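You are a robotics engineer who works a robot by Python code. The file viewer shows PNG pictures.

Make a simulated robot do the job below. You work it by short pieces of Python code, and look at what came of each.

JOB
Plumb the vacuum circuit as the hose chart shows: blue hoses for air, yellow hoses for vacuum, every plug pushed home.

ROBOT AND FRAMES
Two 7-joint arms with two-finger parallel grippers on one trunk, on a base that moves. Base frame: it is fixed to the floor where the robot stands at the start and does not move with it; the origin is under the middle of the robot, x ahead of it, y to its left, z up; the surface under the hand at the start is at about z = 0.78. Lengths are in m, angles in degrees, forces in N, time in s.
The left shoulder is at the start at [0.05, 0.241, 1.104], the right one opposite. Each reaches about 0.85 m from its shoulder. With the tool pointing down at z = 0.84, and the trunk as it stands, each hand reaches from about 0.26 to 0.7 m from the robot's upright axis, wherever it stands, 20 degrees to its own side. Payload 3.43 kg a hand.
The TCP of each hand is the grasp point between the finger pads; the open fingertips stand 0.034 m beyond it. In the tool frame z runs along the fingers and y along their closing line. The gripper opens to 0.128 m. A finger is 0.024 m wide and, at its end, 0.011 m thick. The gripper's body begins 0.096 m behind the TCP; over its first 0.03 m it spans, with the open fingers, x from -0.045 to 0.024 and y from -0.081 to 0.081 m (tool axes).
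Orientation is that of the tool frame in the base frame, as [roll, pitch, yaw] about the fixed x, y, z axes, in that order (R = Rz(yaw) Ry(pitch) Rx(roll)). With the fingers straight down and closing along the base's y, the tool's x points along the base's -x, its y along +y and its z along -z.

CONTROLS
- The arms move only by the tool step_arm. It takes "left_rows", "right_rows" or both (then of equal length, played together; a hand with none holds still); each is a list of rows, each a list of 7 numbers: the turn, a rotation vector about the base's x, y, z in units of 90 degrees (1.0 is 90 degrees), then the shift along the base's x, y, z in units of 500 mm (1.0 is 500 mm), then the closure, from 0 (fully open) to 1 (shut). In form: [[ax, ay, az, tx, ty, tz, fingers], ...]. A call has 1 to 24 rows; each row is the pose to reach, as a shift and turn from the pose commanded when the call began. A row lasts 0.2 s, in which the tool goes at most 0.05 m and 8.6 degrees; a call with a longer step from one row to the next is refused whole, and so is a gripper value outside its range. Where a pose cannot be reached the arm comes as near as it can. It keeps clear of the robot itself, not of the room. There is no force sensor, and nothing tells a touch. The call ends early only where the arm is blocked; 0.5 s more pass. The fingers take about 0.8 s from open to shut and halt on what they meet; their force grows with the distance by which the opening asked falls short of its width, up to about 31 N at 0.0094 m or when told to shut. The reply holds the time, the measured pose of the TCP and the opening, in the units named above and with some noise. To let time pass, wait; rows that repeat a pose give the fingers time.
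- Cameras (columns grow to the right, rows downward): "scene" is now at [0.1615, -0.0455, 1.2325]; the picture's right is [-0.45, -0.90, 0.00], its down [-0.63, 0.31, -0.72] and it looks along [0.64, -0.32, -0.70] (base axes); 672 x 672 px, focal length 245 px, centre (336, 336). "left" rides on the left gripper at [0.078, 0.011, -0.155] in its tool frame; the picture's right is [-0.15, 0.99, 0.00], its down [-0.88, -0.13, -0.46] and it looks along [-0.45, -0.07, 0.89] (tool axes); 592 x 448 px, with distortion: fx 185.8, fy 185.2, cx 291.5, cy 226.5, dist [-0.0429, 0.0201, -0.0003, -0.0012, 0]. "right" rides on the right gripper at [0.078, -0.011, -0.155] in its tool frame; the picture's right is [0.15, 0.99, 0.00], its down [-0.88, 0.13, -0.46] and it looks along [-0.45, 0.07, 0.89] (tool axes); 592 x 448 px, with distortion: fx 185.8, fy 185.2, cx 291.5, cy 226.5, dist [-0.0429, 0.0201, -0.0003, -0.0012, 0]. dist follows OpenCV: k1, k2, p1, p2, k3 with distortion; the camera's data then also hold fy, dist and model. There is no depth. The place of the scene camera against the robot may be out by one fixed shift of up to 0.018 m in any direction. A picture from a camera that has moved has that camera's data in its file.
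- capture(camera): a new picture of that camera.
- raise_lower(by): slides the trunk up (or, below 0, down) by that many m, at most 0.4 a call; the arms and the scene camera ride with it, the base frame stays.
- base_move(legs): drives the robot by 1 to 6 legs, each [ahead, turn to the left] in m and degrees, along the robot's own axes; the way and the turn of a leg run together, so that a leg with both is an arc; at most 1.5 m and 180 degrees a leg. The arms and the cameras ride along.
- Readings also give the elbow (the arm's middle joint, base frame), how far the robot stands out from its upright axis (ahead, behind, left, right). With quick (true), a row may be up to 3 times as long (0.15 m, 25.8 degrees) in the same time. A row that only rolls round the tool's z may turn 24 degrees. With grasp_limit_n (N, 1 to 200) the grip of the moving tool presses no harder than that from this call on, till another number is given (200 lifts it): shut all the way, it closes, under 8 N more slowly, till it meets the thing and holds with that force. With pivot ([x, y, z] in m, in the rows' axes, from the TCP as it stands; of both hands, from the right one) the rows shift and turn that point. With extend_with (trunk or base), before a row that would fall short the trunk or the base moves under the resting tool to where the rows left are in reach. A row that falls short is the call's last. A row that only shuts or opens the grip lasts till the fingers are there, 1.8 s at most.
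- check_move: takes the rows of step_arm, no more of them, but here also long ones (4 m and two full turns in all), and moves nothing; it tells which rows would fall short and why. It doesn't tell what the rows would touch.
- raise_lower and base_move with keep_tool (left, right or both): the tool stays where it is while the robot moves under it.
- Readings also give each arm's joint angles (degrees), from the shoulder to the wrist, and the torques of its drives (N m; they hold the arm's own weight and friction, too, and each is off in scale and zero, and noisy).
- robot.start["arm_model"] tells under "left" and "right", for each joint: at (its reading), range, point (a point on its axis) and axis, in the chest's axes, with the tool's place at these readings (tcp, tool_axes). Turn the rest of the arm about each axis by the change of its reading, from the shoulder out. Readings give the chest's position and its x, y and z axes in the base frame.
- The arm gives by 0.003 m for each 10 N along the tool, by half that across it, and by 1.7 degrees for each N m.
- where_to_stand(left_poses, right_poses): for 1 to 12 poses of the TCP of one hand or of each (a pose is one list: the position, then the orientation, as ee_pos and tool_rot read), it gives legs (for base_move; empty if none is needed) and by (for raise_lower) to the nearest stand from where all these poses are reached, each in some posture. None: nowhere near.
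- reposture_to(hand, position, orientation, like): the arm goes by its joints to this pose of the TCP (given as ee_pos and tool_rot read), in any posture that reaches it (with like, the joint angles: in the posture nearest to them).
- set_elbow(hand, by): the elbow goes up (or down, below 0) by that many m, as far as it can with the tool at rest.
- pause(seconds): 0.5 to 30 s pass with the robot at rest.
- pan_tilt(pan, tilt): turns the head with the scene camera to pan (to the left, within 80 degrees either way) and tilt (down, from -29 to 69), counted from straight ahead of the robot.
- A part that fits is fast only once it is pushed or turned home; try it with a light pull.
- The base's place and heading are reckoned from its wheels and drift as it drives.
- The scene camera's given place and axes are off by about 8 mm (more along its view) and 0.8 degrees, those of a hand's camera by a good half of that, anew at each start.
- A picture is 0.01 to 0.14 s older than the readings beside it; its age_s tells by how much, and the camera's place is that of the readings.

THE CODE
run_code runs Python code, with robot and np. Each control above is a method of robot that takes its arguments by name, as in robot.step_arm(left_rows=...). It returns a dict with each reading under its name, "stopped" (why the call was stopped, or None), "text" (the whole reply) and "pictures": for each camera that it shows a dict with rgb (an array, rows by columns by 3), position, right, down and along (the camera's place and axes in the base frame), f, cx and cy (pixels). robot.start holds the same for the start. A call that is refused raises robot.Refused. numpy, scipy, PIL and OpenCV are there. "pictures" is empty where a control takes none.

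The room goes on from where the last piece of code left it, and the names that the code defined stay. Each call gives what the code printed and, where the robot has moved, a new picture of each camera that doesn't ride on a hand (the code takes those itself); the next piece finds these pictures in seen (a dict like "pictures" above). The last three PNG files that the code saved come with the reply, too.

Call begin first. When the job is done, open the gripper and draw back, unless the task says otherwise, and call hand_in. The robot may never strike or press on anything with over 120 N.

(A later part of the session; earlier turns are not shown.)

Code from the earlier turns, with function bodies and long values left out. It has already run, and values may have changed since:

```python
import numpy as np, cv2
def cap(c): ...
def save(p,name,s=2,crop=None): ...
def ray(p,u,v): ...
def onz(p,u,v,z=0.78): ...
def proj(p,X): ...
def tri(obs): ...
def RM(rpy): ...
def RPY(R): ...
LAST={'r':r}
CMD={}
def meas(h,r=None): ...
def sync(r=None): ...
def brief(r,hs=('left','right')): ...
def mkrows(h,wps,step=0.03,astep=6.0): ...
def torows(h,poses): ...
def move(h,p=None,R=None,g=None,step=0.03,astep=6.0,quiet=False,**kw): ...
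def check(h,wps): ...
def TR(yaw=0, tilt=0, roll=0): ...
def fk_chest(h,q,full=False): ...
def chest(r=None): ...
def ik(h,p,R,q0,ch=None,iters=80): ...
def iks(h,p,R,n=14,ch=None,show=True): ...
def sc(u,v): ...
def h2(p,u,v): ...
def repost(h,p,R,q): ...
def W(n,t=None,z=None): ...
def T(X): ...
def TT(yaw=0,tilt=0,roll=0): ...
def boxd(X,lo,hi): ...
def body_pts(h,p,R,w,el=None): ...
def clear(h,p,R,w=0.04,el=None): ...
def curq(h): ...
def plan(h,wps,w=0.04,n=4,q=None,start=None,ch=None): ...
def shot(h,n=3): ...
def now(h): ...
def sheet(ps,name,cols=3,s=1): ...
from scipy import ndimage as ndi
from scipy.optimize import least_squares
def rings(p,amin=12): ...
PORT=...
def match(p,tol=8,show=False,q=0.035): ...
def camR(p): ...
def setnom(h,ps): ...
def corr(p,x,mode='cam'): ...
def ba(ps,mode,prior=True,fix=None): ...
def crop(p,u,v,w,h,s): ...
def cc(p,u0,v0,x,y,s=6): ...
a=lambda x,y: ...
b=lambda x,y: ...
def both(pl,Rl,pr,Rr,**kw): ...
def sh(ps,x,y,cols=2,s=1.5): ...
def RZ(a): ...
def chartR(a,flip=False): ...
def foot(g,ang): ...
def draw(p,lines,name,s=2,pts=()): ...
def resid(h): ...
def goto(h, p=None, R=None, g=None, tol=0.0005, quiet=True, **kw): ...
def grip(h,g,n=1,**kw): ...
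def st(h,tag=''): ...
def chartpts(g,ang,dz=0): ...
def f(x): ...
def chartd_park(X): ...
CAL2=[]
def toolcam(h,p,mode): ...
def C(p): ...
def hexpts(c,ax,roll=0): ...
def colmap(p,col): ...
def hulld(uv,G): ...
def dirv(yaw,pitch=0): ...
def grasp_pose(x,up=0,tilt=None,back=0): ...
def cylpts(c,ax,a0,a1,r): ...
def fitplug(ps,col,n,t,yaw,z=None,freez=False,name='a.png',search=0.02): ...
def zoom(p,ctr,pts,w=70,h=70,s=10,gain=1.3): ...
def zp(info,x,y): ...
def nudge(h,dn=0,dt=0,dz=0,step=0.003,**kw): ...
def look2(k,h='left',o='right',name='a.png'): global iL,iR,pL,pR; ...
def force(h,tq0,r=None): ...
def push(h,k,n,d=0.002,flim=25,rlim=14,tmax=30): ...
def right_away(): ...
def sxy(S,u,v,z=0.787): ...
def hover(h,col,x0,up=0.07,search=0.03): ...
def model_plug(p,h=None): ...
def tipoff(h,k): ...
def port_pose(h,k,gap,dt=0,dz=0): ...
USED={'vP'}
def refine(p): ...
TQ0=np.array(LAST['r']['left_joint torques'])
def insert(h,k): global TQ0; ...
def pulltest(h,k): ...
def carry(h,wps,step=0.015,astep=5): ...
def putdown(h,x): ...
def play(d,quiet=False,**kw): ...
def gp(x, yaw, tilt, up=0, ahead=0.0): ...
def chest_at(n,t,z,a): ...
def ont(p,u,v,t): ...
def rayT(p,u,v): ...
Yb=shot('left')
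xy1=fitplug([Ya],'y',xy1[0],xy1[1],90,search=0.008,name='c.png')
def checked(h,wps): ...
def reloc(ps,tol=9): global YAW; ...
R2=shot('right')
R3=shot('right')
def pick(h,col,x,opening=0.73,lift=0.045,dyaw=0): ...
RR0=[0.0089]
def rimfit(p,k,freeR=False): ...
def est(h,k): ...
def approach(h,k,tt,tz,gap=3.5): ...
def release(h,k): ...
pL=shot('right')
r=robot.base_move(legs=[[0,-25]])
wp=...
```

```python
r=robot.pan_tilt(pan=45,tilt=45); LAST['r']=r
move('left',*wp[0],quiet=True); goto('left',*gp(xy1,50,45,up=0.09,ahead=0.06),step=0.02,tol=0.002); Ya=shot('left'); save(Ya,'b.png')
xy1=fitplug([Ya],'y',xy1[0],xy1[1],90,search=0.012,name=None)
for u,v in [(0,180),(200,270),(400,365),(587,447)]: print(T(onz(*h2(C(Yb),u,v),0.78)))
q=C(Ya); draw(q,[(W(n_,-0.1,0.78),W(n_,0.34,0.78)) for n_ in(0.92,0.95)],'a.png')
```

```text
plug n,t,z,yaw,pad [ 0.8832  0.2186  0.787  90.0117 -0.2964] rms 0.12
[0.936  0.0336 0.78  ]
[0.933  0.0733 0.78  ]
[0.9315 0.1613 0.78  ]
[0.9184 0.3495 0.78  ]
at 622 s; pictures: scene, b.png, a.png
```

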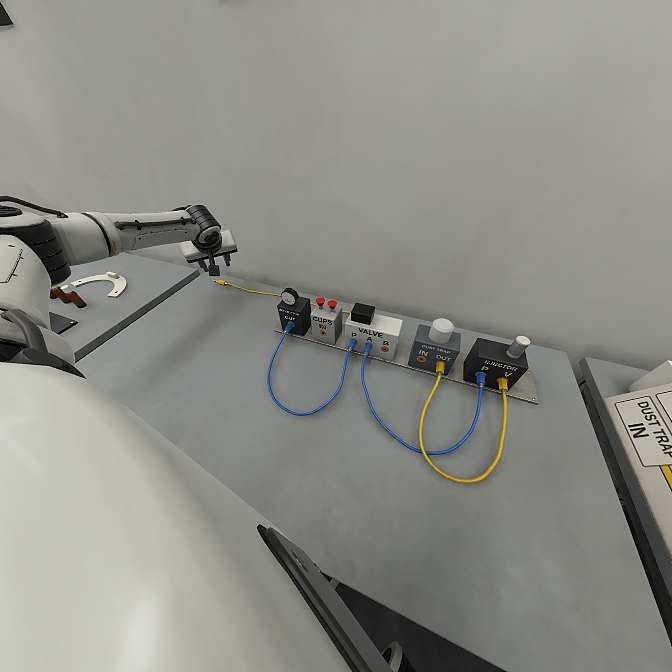

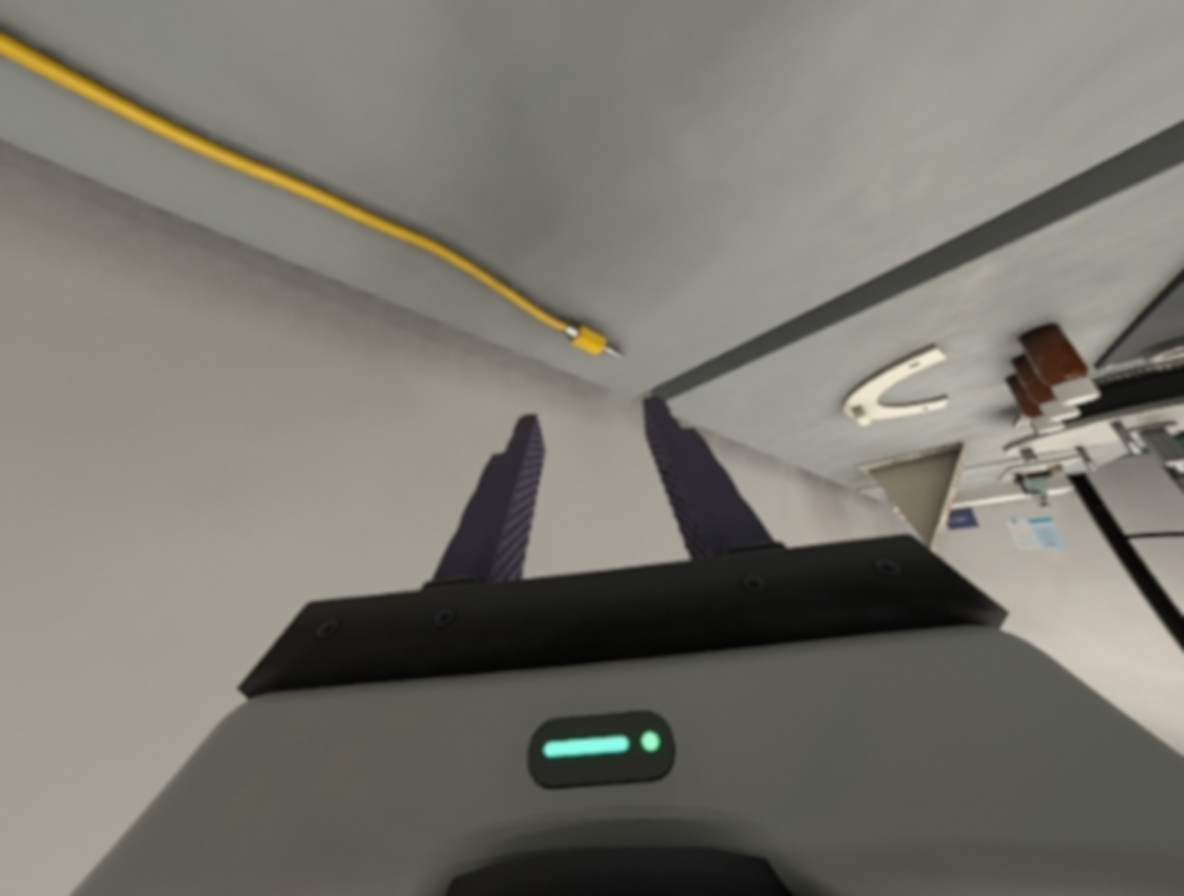

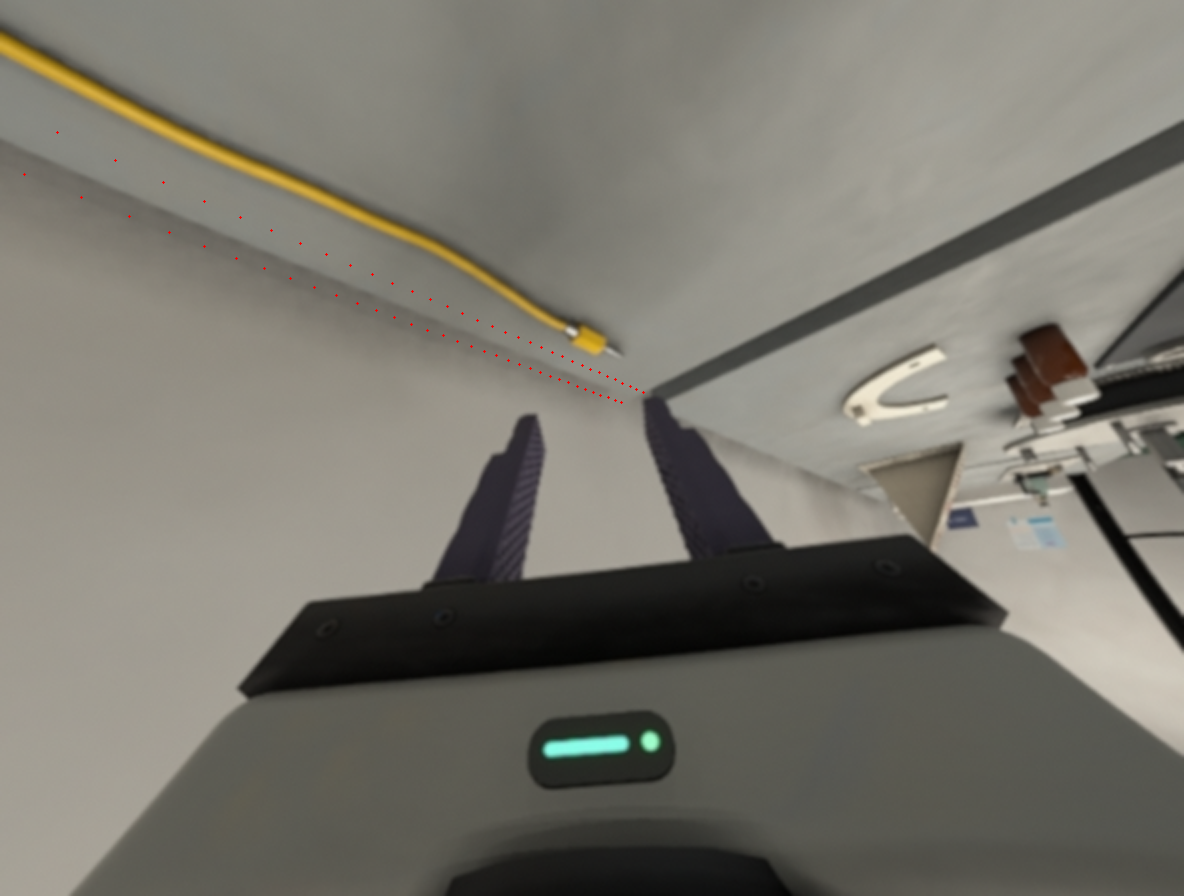

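```python
goto('left',*gp(xy1,52,45,up=0.022,ahead=0.003),g=0.61,step=0.012,tol=0.001); Yc=shot('left')
xy1=fitplug([Yc],'y',xy1[0],xy1[1],90,search=0.006,name=None)
goto('left',*gp(xy1,52,45,up=0.001,ahead=0.002),step=0.006,tol=0.001); st('left'); Yd=shot('left'); brief(LAST['r'],['left']); print(now('left'))
sheet([crop(q,290,205,100,90,6) for q in (Yc,Yd)],'a.png',2)
```

```text
plug n,t,z,yaw,pad [ 0.8831  0.2184  0.787  88.9009 -0.6061] rms 0.127
 tcp [0.8723 0.2034 0.8143] res [-0.  -1.1 -0.4] [ 0.11 -0.18 -0.27] w 0.0502 tq [9.29, 10.92, 2.18, 1.4, -0.47, 0.61, 0.08] cz 1.1632
left [0.8955, 0.0301, 0.8145] [-179.9, 45.1, -139.2] w 0.0502 q [44.1, 62.0, -37.7, 22.4, 40.1, -39.1, 48.4] elb [0.4894, -0.153, 1.061]
{'table': (0.002, 'finger'), 'wall': (0.032, 'finger'), 'dev': (0.114, 'arm'), 'chart': (0.821, 'arm')}
at 628 s; pictures: scene, a.png
```

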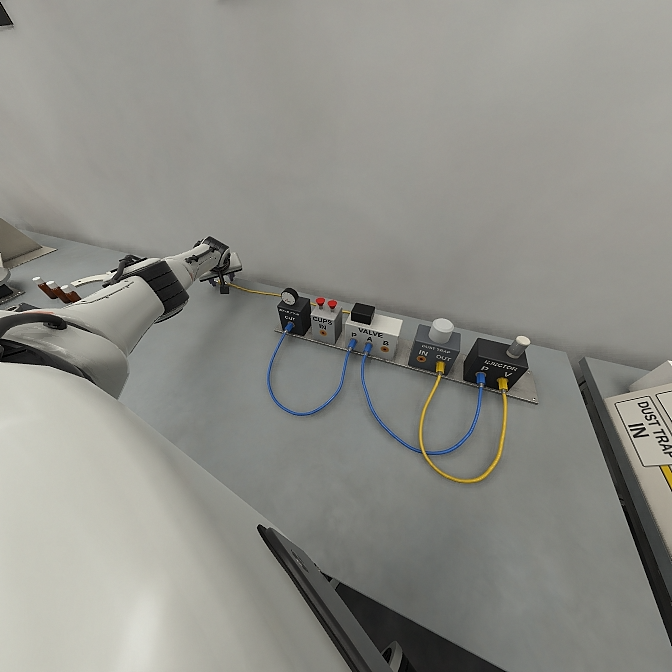

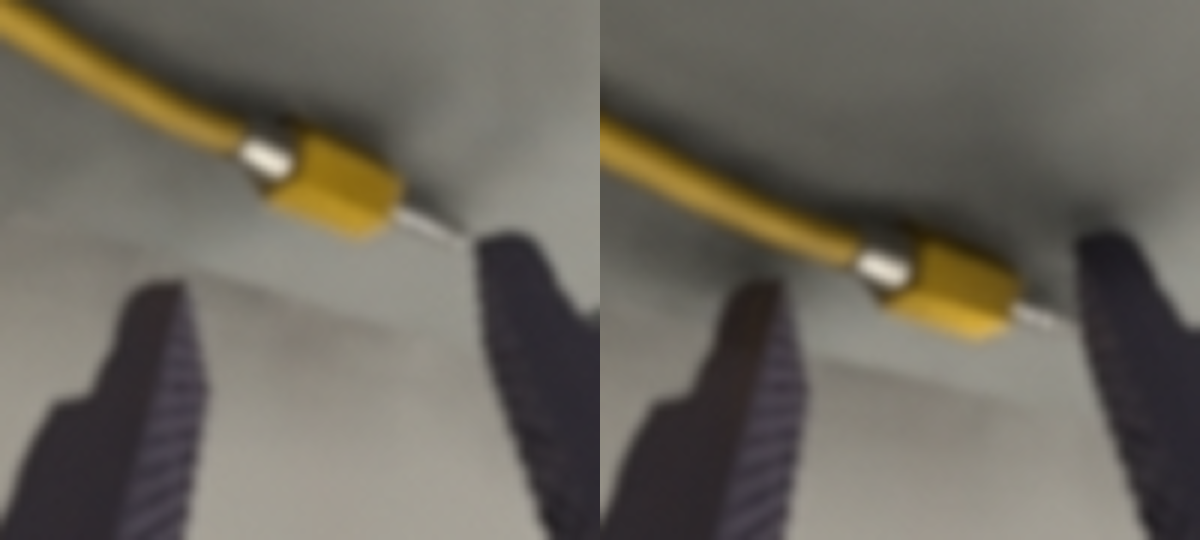

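```python
for g_ in (0.68,0.75,0.82,0.88): grip('left',g_)
grip('left',1.0,2); st('left'); Ye=shot('left')
move('left',CMD['left'][0]+W(-0.015,0.005,0.04),step=0.01,quiet=True); Yf=shot('left'); st('left')
sheet([crop(q,290,205,100,90,6) for q in (Ye,Yf)],'a.png',2)
wp=[(W(0.83,0.23,0.95),TT(55,45)),(W(0.80,0.25,1.12),TT(58,50)),(W(0.77,0.27,1.24),TT(55,54))]
plan('left',wp,w=0.02); print(checked('left',wp))
```

```text
tcp [0.8733 0.2038 0.8159] res [ 1.  -0.7  1.2] [ 0.2  -0.07 -0.23] w 0.0157 tq [9.07, 9.51, 2.18, -0.37, -0.36, 0.14, -0.1] cz 1.1632
 tcp [0.8584 0.2074 0.8555] res [ 1.1 -2.2  0.8] [ 0.2  -0.07 -0.13] w 0.0156 tq [8.8, 12.5, 4.31, -0.1, -0.62, 0.48, 0.03] cz 1.1632
[0.83 0.23 0.95] err 0.000 mg 41 [ 31.  86. -33.  52.  52. -56.  57.] {'table': (0.066, 'finger'), 'wall': (0.057, 'body'), 'dev': (0.151, 'cam'), 'chart': (0.882, 'arm')}
[0.8  0.25 1.12] err 0.000 mg 41 [ 36.  92. -15.  58.  44. -74.  47.] {'table': (0.18, 'finger'), 'wall': (0.082, 'body'), 'dev': (0.197, 'cam'), 'chart': (0.932, 'arm')}
[0.77 0.27 1.24] err 0.000 mg 38 [ 18. 104.   6.  53.  53. -74.  37.] {'table': (0.33, 'arm'), 'wall': (0.114, 'body'), 'dev': (0.301, 'cam'), 'chart': (0.943, 'arm')}
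True
at 634 s; pictures: scene, a.png
```

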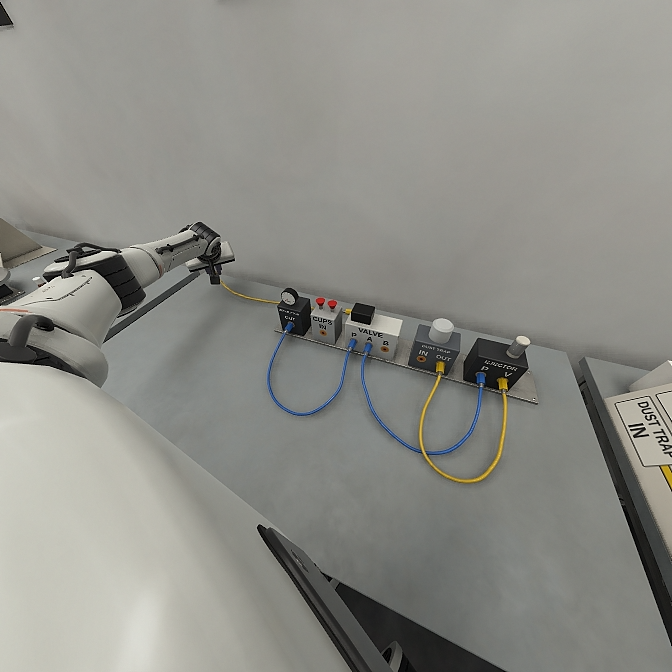

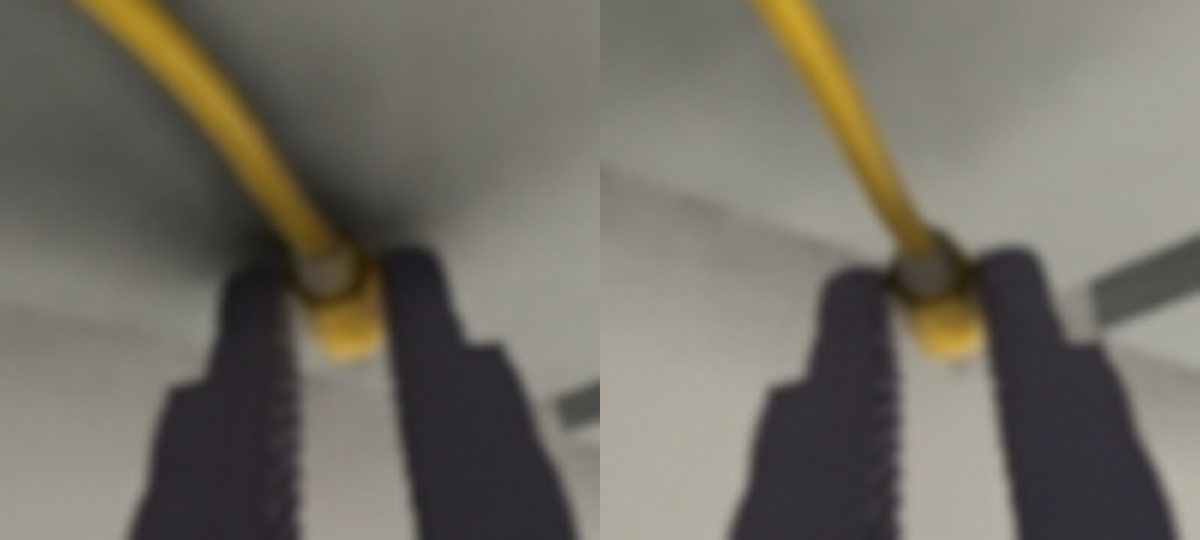

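```python
carry('left',wp,step=0.012); st('left'); brief(LAST['r'],['left'])
S=cap('scene'); save(S,'a.png',3,(60,60,400,420))
```

```text
tcp [0.7712 0.2704 1.241 ] res [1.2 0.4 1. ] [-0.01  0.15 -0.34] w 0.0156 tq [4.79, 14.89, 4.4, 1.02, -0.73, 0.68, 0.08] cz 1.1635
left [0.809, 0.1155, 1.241] [179.8, 53.9, -136.7] w 0.0156 q [17.0, 103.3, 8.4, 52.8, 52.3, -74.3, 35.7] elb [0.4065, -0.0517, 1.2389]
at 642 s; pictures: scene, a.png
```

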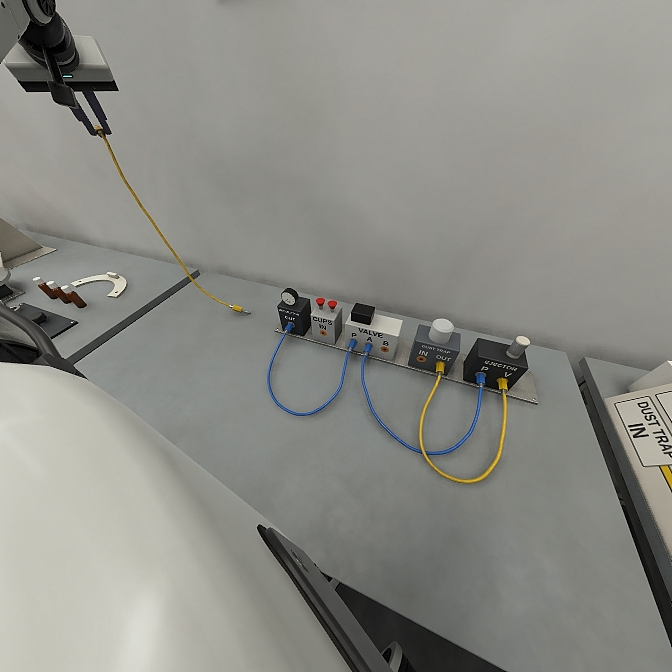

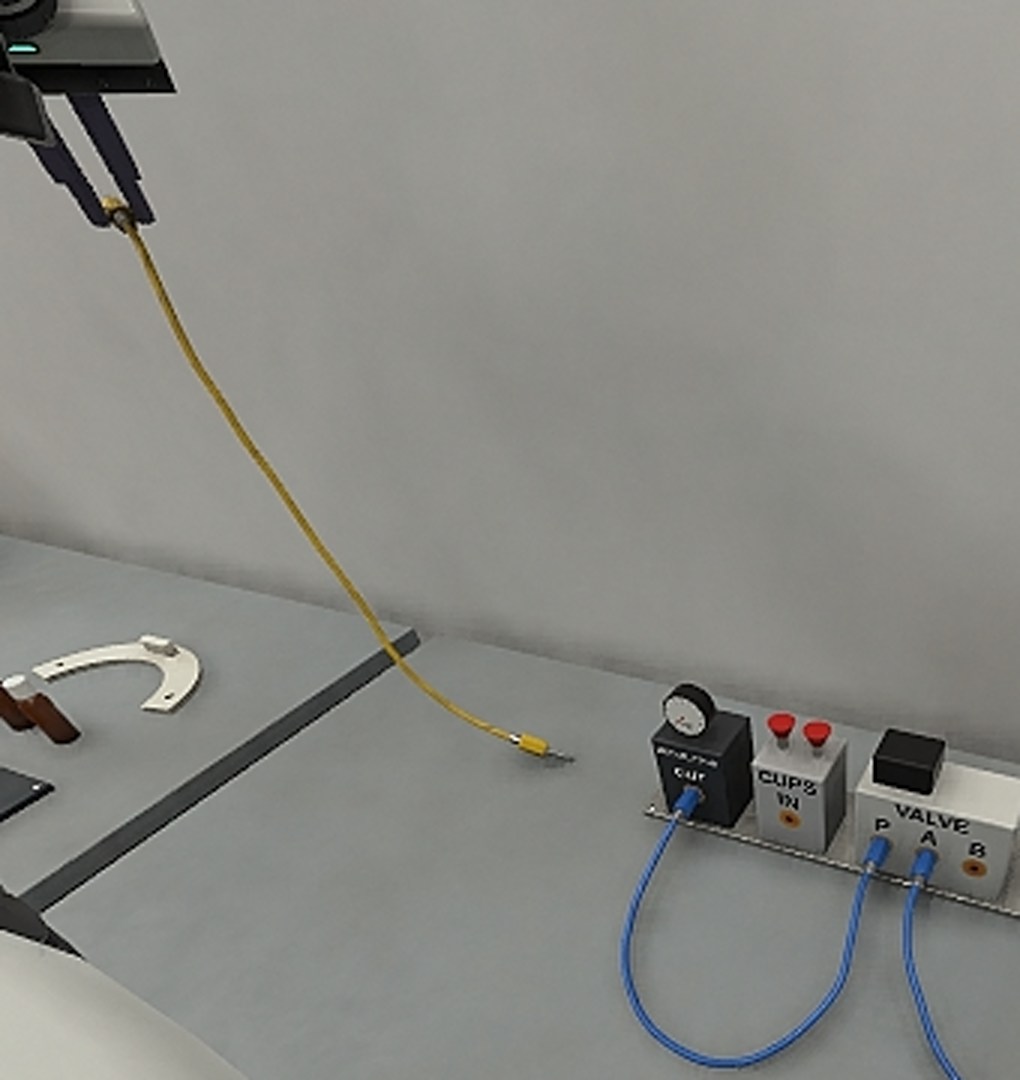

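```python
r=robot.raise_lower(by=1.22-LAST['r']['chest position'][2]); sync(r)
wp=[(W(0.74,0.17,1.36),TT(38,58)),(W(0.73,0.03,1.39),TT(10,62))]
plan('left',wp,w=0.02)
if checked('left',wp):
    carry('left',wp,step=0.012,astep=3)
    r=robot.base_move(legs=[[0,25]]); sync(r); brief(r); print(r['robot x, y, heading'],T(r['chest position']),T(CMD['left'][0]))
    r=robot.pan_tilt(pan=25,tilt=45); LAST['r']=r
    move('right',W(0.58,-0.76,1.12),TT(0,20),quiet=True)
    lay=[(W(0.47,0.15,1.38),TT(-15,58)),(W(0.44,0.10,1.375),TT(-45,56)),(W(0.44,0.05,1.31),TT(-55,52)),(W(0.43,-0.05,1.23),TT(-62,49)),(W(0.44,-0.2,1.10),TT(-78,45))]
    plan('left',lay,w=0.02); print(checked('left',lay))
```

```text
[0.74 0.17 1.36] err 0.000 mg 32 [ 53. 109. -15.  79.  61. -82.  31.] {'table': (0.42, 'arm'), 'wall': (0.151, 'finger'), 'dev': (0.428, 'arm'), 'chart': (0.99, 'arm')}
[0.73 0.03 1.39] err 0.000 mg 32 [ 63. 114. -19.  95.  83. -76.  22.] {'table': (0.44, 'arm'), 'wall': (0.174, 'finger'), 'dev': (0.437, 'finger'), 'chart': (1.01, 'arm')}
left [0.501, 0.1395, 1.3908] [-180.0, 61.9, -155.5] w 0.0156 q [75.4, 102.2, -19.1, 95.1, 71.5, -89.4, 19.5] elb [0.1475, 0.0668, 1.2518]
right [0.4341, -0.6789, 1.1288] [179.8, 20.1, 178.9] w 0.0337 q [106.5, 44.2, -80.7, 123.8, 92.4, -93.9, 71.1] elb [0.246, -0.9535, 1.2909]
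[0.0533, -0.4686, -10.2] [ 0.1446 -0.4504  1.2175] [0.4644 0.2342 1.3908]
[0.47 0.15 1.38] err 0.000 mg 20 [ 64. 103. -10.  75. 117. -94. -25.] {'table': (0.407, 'arm'), 'wall': (0.444, 'finger'), 'dev': (0.537, 'finger'), 'chart': (1.062, 'arm')}
[0.44  0.1   1.375] err 0.000 mg 4 [  37.  104.    9.   62.  137. -110.  -47.] {'table': (0.422, 'arm'), 'wall': (0.45, 'finger'), 'dev': (0.53, 'finger'), 'chart': (1.066, 'arm')}
[0.44 0.05 1.31] err 0.000 mg 4 [  68.  103.  -27.   79.  141. -107.  -50.] {'table': (0.407, 'arm'), 'wall': (0.471, 'body'), 'dev': (0.462, 'finger'), 'chart': (1.049, 'finger')}
[ 0.43 -0.05  1.23] err 0.000 mg 12 [ 91. 110. -58. 108. 143. -92. -49.] {'table': (0.376, 'arm'), 'wall': (0.468, 'body'), 'dev': (0.387, 'finger'), 'chart': (0.924, 'finger')}
[ 0.44 -0.2   1.1 ] err 0.000 mg 10 [ 91. 101. -80. 133. 132. -68. -51.] {'table': (0.287, 'finger'), 'wall': (0.437, 'body'), 'dev': (0.305, 'finger'), 'chart': (0.733, 'finger')}
True
at 654 s; pictures: scene
```

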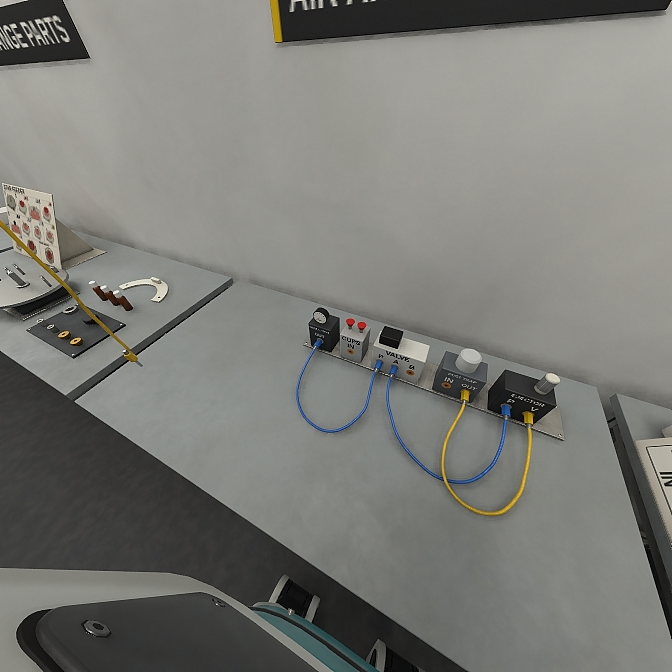

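```python
carry('left',lay[:2],step=0.01,astep=3)
r=robot.pause(seconds=5); LAST['r']=r
carry('left',lay[2:],step=0.012,astep=3)
xd=[0.425,-0.43]
fin=[(W(0.43,-0.33,0.95),TT(-78,45)),gp(xd,-70,45,up=0.02,ahead=0.003),gp(xd,-70,45,up=0.0015,ahead=0.003)]
plan('left',fin,w=0.02)
if checked('left',fin):
    carry('left',fin[:2],step=0.012,astep=3); goto('left',*gp(xd,-70,45,up=0.008,ahead=0.003),tol=0.001); move('left',*fin[2],step=0.004,quiet=True); st('left')
    grip('left',0.86); grip('left',0.7); move('left',CMD['left'][0]+[0,0,0.04],step=0.015,quiet=True)
    pL=shot('left'); xb=fitplug([pL],'y',xd[0],xd[1],-70)
    r=robot.pan_tilt(pan=10,tilt=50); LAST['r']=r
```

```text
STOPPED/SHORT None ['left hand out of reach, approached as far as the arm can: row 1 (row 1: joint 6 at its end (1 is at the shoulder); short by 0.004 m and 2.0 degrees)']
[ 0.43 -0.33  0.95] err 0.000 mg 1 [ 58.  77. -86. 141.  79. -35. -22.] {'table': (0.137, 'finger'), 'wall': (0.44, 'body'), 'dev': (0.254, 'body'), 'chart': (0.556, 'finger')}
[ 0.419 -0.413  0.834] err 0.000 mg 3 [ 27.  53. -79. 131.  29. -39.  10.] {'table': (0.021, 'finger'), 'wall': (0.452, 'body'), 'dev': (0.25, 'body'), 'chart': (0.447, 'finger')}
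[ 0.419 -0.413  0.815] err 0.000 mg 14 [ 21.  51. -74. 127.  30. -38.   4.] {'table': (0.003, 'finger'), 'wall': (0.467, 'body'), 'dev': (0.248, 'body'), 'chart': (0.445, 'finger')}
 tcp [ 0.4197 -0.4134  0.8161] res [ 1.  -0.8  0.9] [-0.   0.  -0.1] w 0.0156 tq [6.18, 2.37, 3.32, 4.34, -0.26, 0.52, 0.06] cz 1.2316
plug n,t,z,yaw,pad [  0.4264  -0.438    0.787  -74.7852  -0.2251] rms 0.098
at 691 s; pictures: scene, a.png
```

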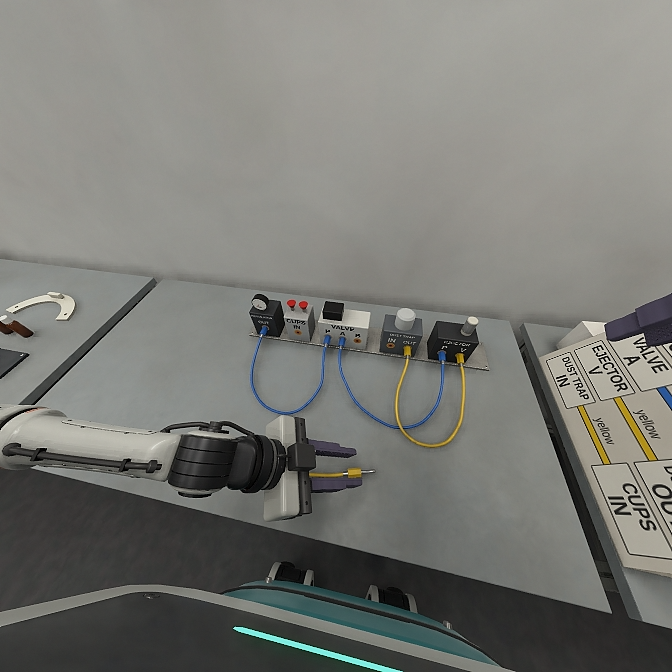

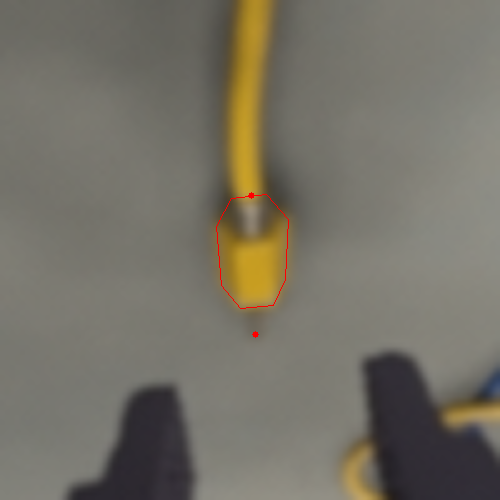

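```python
v=[(W(0.55,-0.40,0.93),TT(-30,30)),(W(0.62,-0.42,0.93),TT(0,25)),(W(0.64,-0.3,0.91),TT(0,25)),(W(0.64,-0.22,0.92),TT(0,25))]
plan('left',v,w=0.128); print(checked('left',v))
move('left',*v[0],quiet=True); L_=[]
for vv in v[1:]:
    move('left',*vv,g=0.0,quiet=True); L_.append(shot('left'))
reloc(L_); print({k:T(v).round(4).tolist() for k,v in PORT.items()}); brief(LAST['r'],['left'])
```

```text
[ 0.55 -0.4   0.93] err 0.000 mg 8 [ 55.  33. -75. 127.  38. -85.  54.] {'table': (0.059, 'finger'), 'wall': (0.342, 'finger'), 'dev': (0.122, 'finger'), 'chart': (0.43, 'finger')}
[ 0.62 -0.42  0.93] err 0.000 mg 21 [ 72.  18. -87. 105.  48. -90.  84.] {'table': (0.114, 'finger'), 'wall': (0.308, 'finger'), 'dev': (0.088, 'finger'), 'chart': (0.421, 'finger')}
[ 0.64 -0.3   0.91] err 0.000 mg 29 [ 72.  39. -89. 111.  49. -78.  75.] {'table': (0.094, 'finger'), 'wall': (0.288, 'finger'), 'dev': (0.068, 'finger'), 'chart': (0.448, 'finger')}
[ 0.64 -0.22  0.92] err 0.000 mg 29 [ 70.  53. -84. 114.  52. -74.  65.] {'table': (0.097, 'finger'), 'wall': (0.288, 'finger'), 'dev': (0.068, 'finger'), 'chart': (0.551, 'finger')}
True
shift mm [-0.7558  1.9263  0.9091] turn 0.21 rms px 0.31291655837073895 [['cups', 'vB', 'dIN'], ['cups', 'dIN'], ['cups', 'vB', 'dIN']]
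{'reg': [0.7317, -0.1396, 0.8232], 'cups': [0.7324, -0.2343, 0.8233], 'vP': [0.7323, -0.3191, 0.8239], 'vA': [0.7327, -0.3591, 0.824], 'vB': [0.7327, -0.399, 0.8242], 'dIN': [0.7342, -0.4871, 0.8236], 'dOUT': [0.7346, -0.5308, 0.8236], 'eP': [0.7346, -0.6172, 0.8242], 'eV': [0.7348, -0.6609, 0.8244]}
left [0.5856, -0.3392, 0.9201] [-180.0, 25.0, 168.9] w 0.1278 q [54.4, 50.0, -65.5, 114.2, 47.2, -81.5, 57.9] elb [0.3597, -0.0508, 1.1139]
at 699 s; pictures: scene
```

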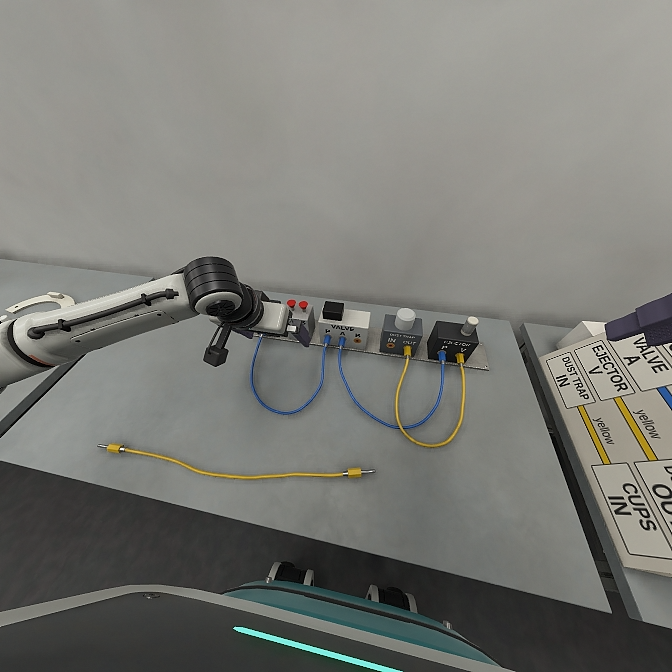

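```python
wp=[(W(0.52,-0.38,0.92),TT(-45,25)),grasp_pose(xb,0.045),grasp_pose(xb,0),(W(0.54,-0.46,0.885),TT(-35,25)),(W(0.63,-0.487,0.865),TT(0,25)),(W(0.70,-0.487,0.854),TT(0,25))]
plan('left',wp); okk=checked('left',wp)
if okk:
    move('left',*wp[0],g=0.65,quiet=True)
    x=hover('left','y',xb,up=0.045,search=0.012)
    ok=pick('left','y',x,lift=0.05)
    if ok:
        carry('left',[wp[3],port_pose('left','dIN',0.04,0,0.008)])
        goto('left',*port_pose('left','dIN',0.012),step=0.01); brief(LAST['r'],['left'])
        look2('dIN',h='left',o=None); save(pL,'b.png'); est('left','dIN')
```

```text
[ 0.52 -0.38  0.92] err 0.000 mg 14 [ 60.  41. -81. 130.  50. -76.  40.] {'table': (0.104, 'finger'), 'wall': (0.312, 'finger'), 'dev': (0.092, 'finger'), 'chart': (0.492, 'finger')}
[ 0.422 -0.423  0.862] err 0.000 mg 11 [ 52.  38. -89. 132.  45. -69.  18.] {'table': (0.046, 'finger'), 'wall': (0.389, 'body'), 'dev': (0.192, 'body'), 'chart': (0.445, 'finger')}
[ 0.422 -0.423  0.817] err 0.000 mg 13 [ 41.  38. -86. 126.  39. -66.  11.] {'table': (0.001, 'finger'), 'wall': (0.448, 'body'), 'dev': (0.23, 'body'), 'chart': (0.439, 'finger')}
[ 0.54  -0.46   0.885] err 0.000 mg 18 [ 52.  21. -78. 116.  37. -85.  50.] {'table': (0.018, 'finger'), 'wall': (0.363, 'body'), 'dev': (0.155, 'finger'), 'chart': (0.406, 'finger')}
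[ 0.63  -0.487  0.865] err 0.000 mg 27 [ 61.   5. -84.  88.  36. -87.  80.] {'table': (0.049, 'finger'), 'wall': (0.298, 'finger'), 'dev': (0.078, 'finger'), 'chart': (0.369, 'body')}
[ 0.7   -0.487  0.854] err 0.000 mg 23 [ 65.   1. -85.  70.  41. -77.  72.] {'table': (0.038, 'finger'), 'wall': (0.228, 'finger'), 'dev': (0.008, 'finger'), 'chart': (0.364, 'body')}
plug n,t,z,yaw,pad [  0.4253  -0.4362   0.787  -75.1023  -0.188 ] rms 0.093
plug n,t,z,yaw,pad [  0.4262  -0.4367   0.787  -75.0383  -0.2679] rms 0.094
plug n,t,z,yaw,pad [  0.4252  -0.4378   0.787  -74.1598  -0.4813] rms 0.115
in hand: ahead 0.0162 below 0.0296 lateral -0.0008
closed tcp [ 0.4219 -0.422   0.8166] res [-0.2 -0.8 -0.4] [ 0.1   0.03 -0.43] w 0.0154 tq [8.69, -0.14, 4.36, 3.7, -0.21, 0.41, 0.0] cz 1.2316
w 0.0154
left [0.5556, -0.6087, 0.8514] [179.8, 25.0, 168.8] w 0.0153 q [52.8, 1.0, -73.2, 78.5, 26.9, -86.4, 68.3] elb [0.3906, -0.2958, 1.0522]
tip off mm [-12.1  -1.5  -1.7]
reading [-11.9  -0.8  -1.8] vision [-10.3   0.2  -1.1] ['cups', 'vB', 'dIN']
at 721 s; pictures: scene, c.png, a.png, b.png
```

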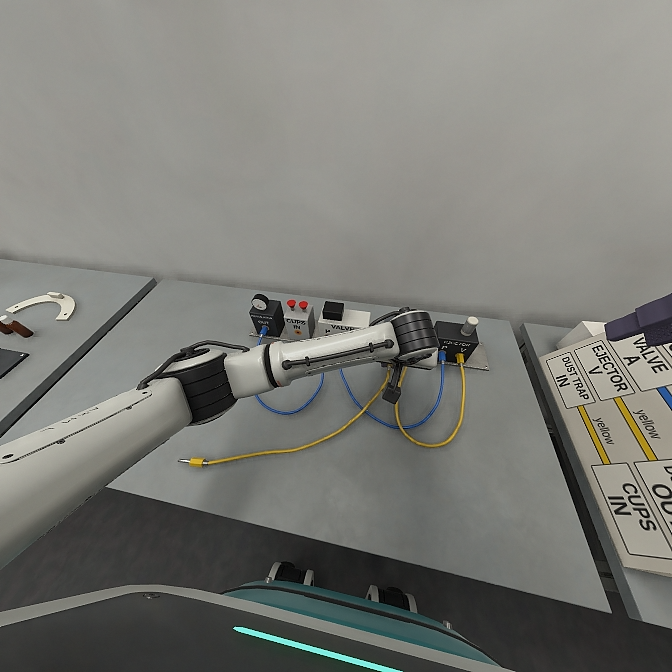

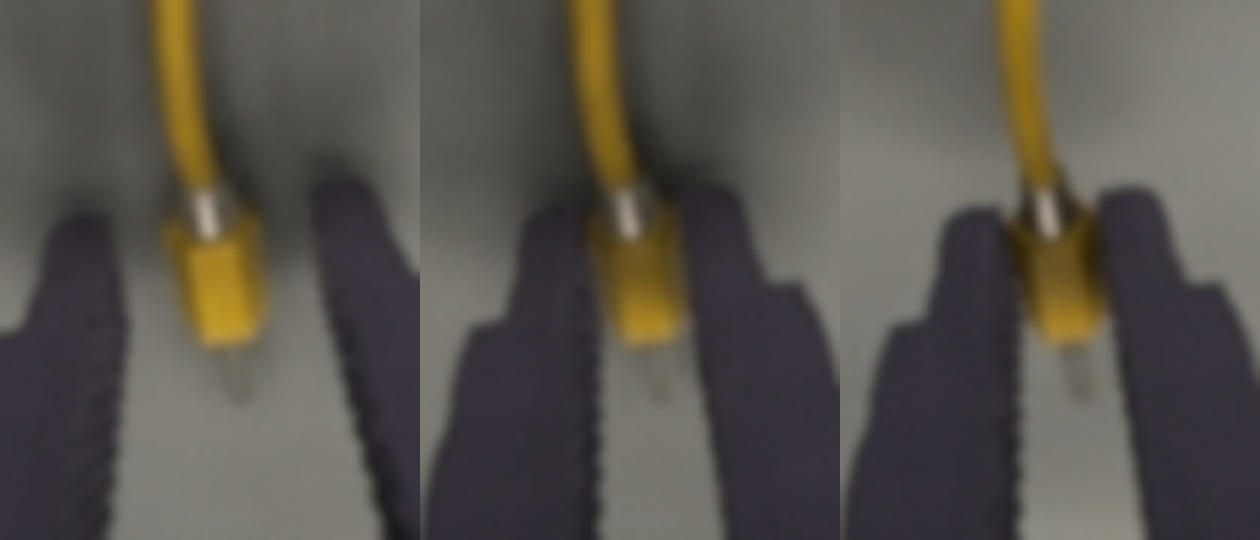

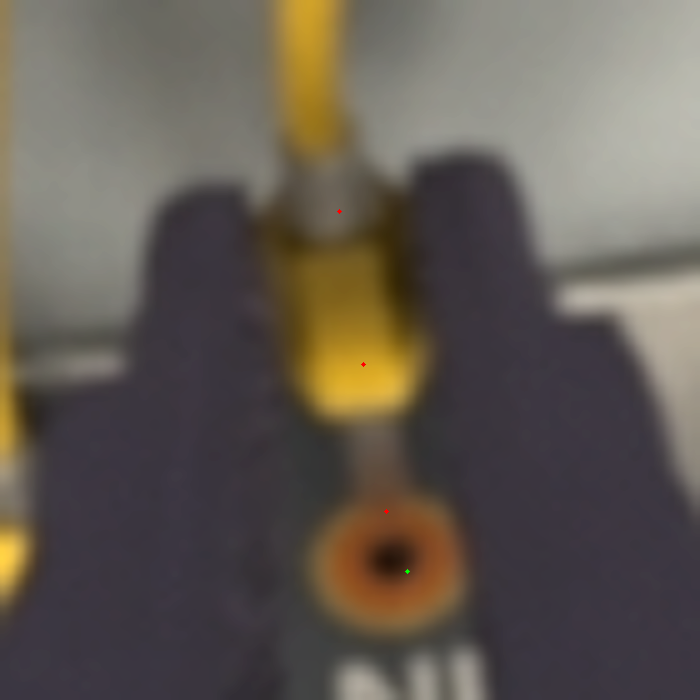

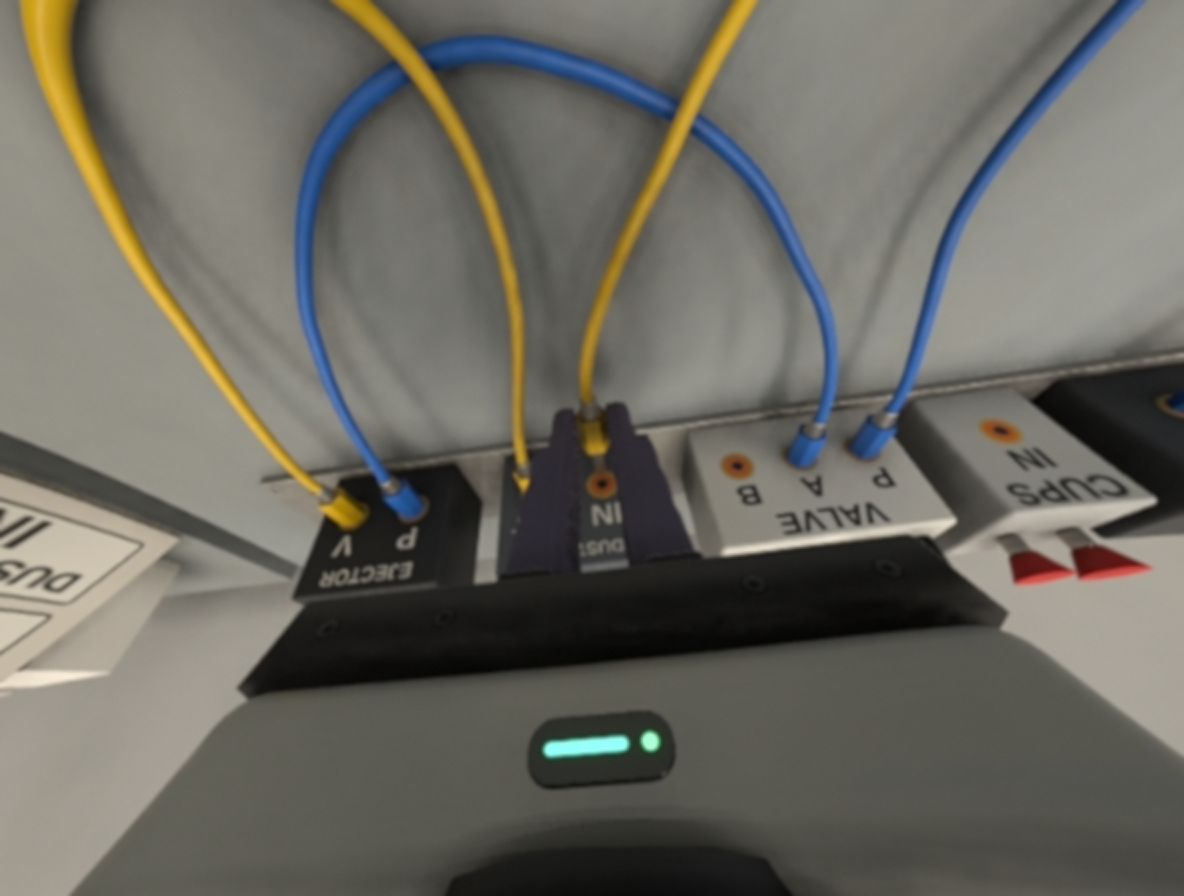

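```python
approach('left','dIN',0.3,0.7); look2('dIN',h='left',o=None,name='b.png')
ok=insert('left','dIN'); look2('dIN',h='left',o=None)
```

```text
reading [-11.8  -0.8  -1.8] vision [-10.3   0.2  -1.1] ['cups', 'vB', 'dIN']
reading [-8.9 -1.7 -0.5] vision [-7.1  0.   0.9] ['cups', 'vB', 'dIN']
reading [-5.7 -0.4  0.5] vision [-3.6  0.8  0.8] ['cups', 'vB', 'dIN']
tip off mm [-5.8 -0.3  0.4]
-1.4/0N -1.0/2N 3.4/2N 6.0/1N 8.4/3N 8.7/3N 13.3/3N 14.8/5N 15.9/10N 20.0/9N 22.6/10N 24.8/9N 27.7/12N 27.8/16N 27.8/19N
end [27.8 -0.9  0.9] F [19.3 -4.4 -5.6] res [-9.5 -1.4  0.3] [0.3 1.  0.1]
tip off mm [27.9 -0.9  0.9]
at 734 s; pictures: scene, b.png, a.png
```

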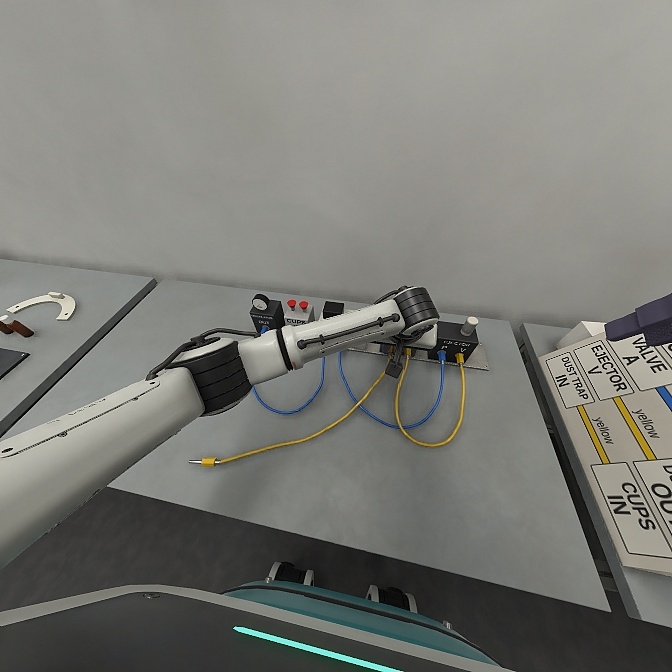

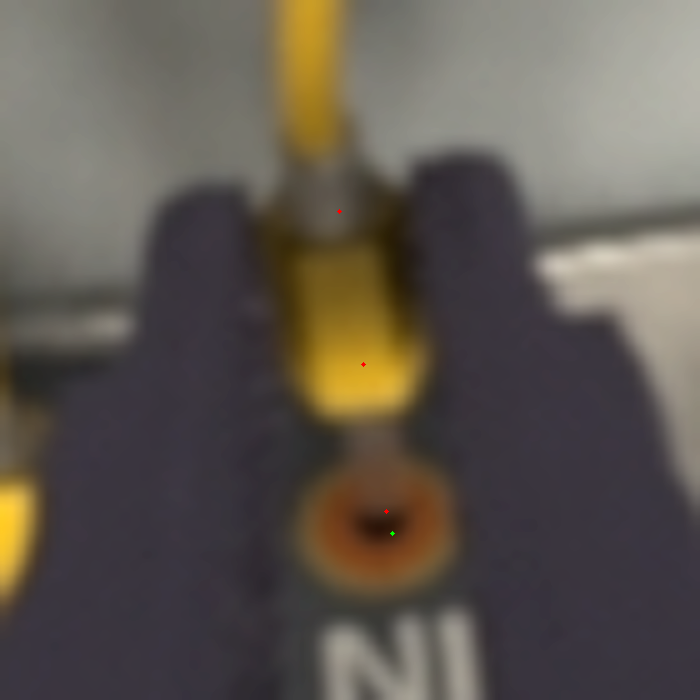

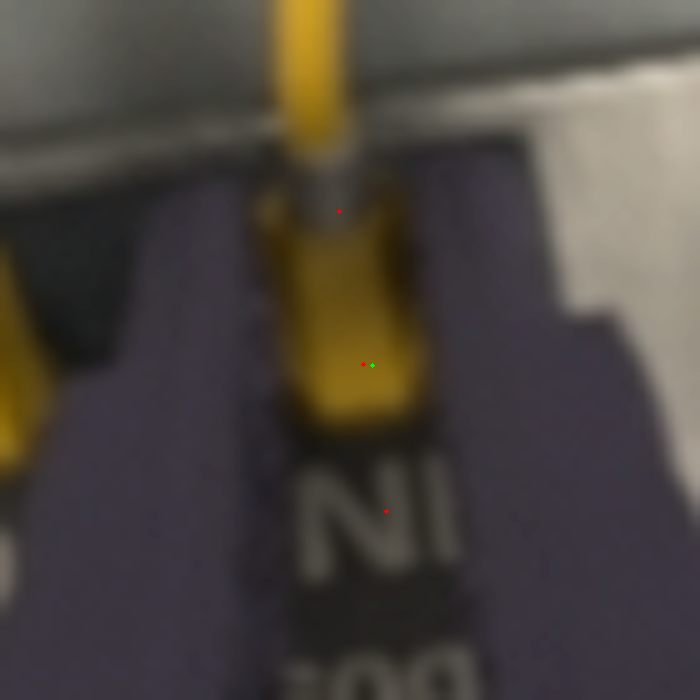

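```python
pulltest('left','dIN'); release('left','dIN'); USED.add('dIN')
pL=shot('left'); save(pL,'c.png')
move('left',W(0.58,-0.3,0.97),TT(10,25),quiet=True)
S=cap('scene')
a_=sxy(S,208,461); b_=sxy(S,189,461); c_=sxy(S,220,460); yaw=np.degrees(np.arctan2(*(b_-c_)[[1,0]])); print(a_,yaw)
x0=np.r_[a_+[0.005,0.004,0],yaw]
for dy in (0,-15):
    xx_=np.r_[x0[:3],x0[3]+dy]
    wp=[(W(0.52,-0.15,0.92),TT(50,25)),grasp_pose(xx_,0.04),grasp_pose(xx_,0.0),(W(0.50,-0.17,0.88),TT(55,25)),(W(0.63,-0.234,0.865),TT(0,25))]
    plan('left',wp); print(checked('left',wp))
```

```text
pull: moved -0.5 mm at [-8.2  2.6  0.5]
reseat [27.8  0.9  1. ] [14.4 -3.  -5.6]
relaxed [ 0.6  0.2 -1. ]
[ 0.3835 -0.1395  0.787 ] 102.82334799945792
[ 0.52 -0.15  0.92] err 0.000 mg 12 [ 69.  59. -90. 132.  50. -98. 122.] {'table': (0.104, 'finger'), 'wall': (0.354, 'finger'), 'dev': (0.139, 'finger'), 'chart': (0.595, 'body')}
[ 0.392 -0.151  0.857] err 0.017 mg 0 [  36.   53.  -70.  133.   49. -115.  172.] {'table': (0.041, 'finger'), 'wall': (0.389, 'body'), 'dev': (0.191, 'body'), 'chart': (0.597, 'cam')}
[ 0.392 -0.151  0.817] err 0.010 mg 0 [  24.   50.  -63.  128.   38. -115.  168.] {'table': (0.001, 'finger'), 'wall': (0.458, 'body'), 'dev': (0.242, 'body'), 'chart': (0.585, 'cam')}
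[ 0.5  -0.17  0.88] err 0.001 mg 0 [  53.   53.  -81.  130.   41. -104.  128.] {'table': (0.017, 'finger'), 'wall': (0.383, 'body'), 'dev': (0.178, 'body'), 'chart': (0.583, 'cam')}
[ 0.63  -0.234  0.865] err 0.000 mg 16 [ 61.  49. -85. 112.  43. -71.  68.] {'table': (0.049, 'finger'), 'wall': (0.298, 'finger'), 'dev': (0.078, 'finger'), 'chart': (0.602, 'body')}
left hand would fall short: row 2 (row 2: joint 6, 7 at its end (1 is at the shoulder); short by 0.008 m and 3.0 degrees; another posture of the arm reaches the last pose; with extend_with the robot looks for a place from which the rows are in reach)
False
[ 0.52 -0.15  0.92] err 0.000 mg 12 [ 69.  59. -90. 132.  50. -98. 122.] {'table': (0.104, 'finger'), 'wall': (0.354, 'finger'), 'dev': (0.139, 'finger'), 'chart': (0.595, 'body')}
[ 0.388 -0.152  0.857] err 0.000 mg 3 [  45.   56.  -85.  138.   45. -111.  168.] {'table': (0.041, 'finger'), 'wall': (0.392, 'body'), 'dev': (0.194, 'body'), 'chart': (0.596, 'cam')}
[ 0.388 -0.152  0.817] err 0.000 mg 2 [  25.   52.  -69.  132.   31. -113.  157.] {'table': (0.001, 'finger'), 'wall': (0.48, 'body'), 'dev': (0.262, 'body'), 'chart': (0.583, 'cam')}
[ 0.5  -0.17  0.88] err 0.000 mg 2 [  52.   53.  -79.  130.   40. -105.  127.] {'table': (0.017, 'finger'), 'wall': (0.383, 'body'), 'dev': (0.178, 'body'), 'chart': (0.588, 'cam')}
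[ 0.63  -0.234  0.865] err 0.000 mg 16 [ 61.  49. -84. 112.  43. -71.  67.] {'table': (0.049, 'finger'), 'wall': (0.298, 'finger'), 'dev': (0.078, 'finger'), 'chart': (0.602, 'body')}
True
at 746 s; pictures: scene, c.png
```

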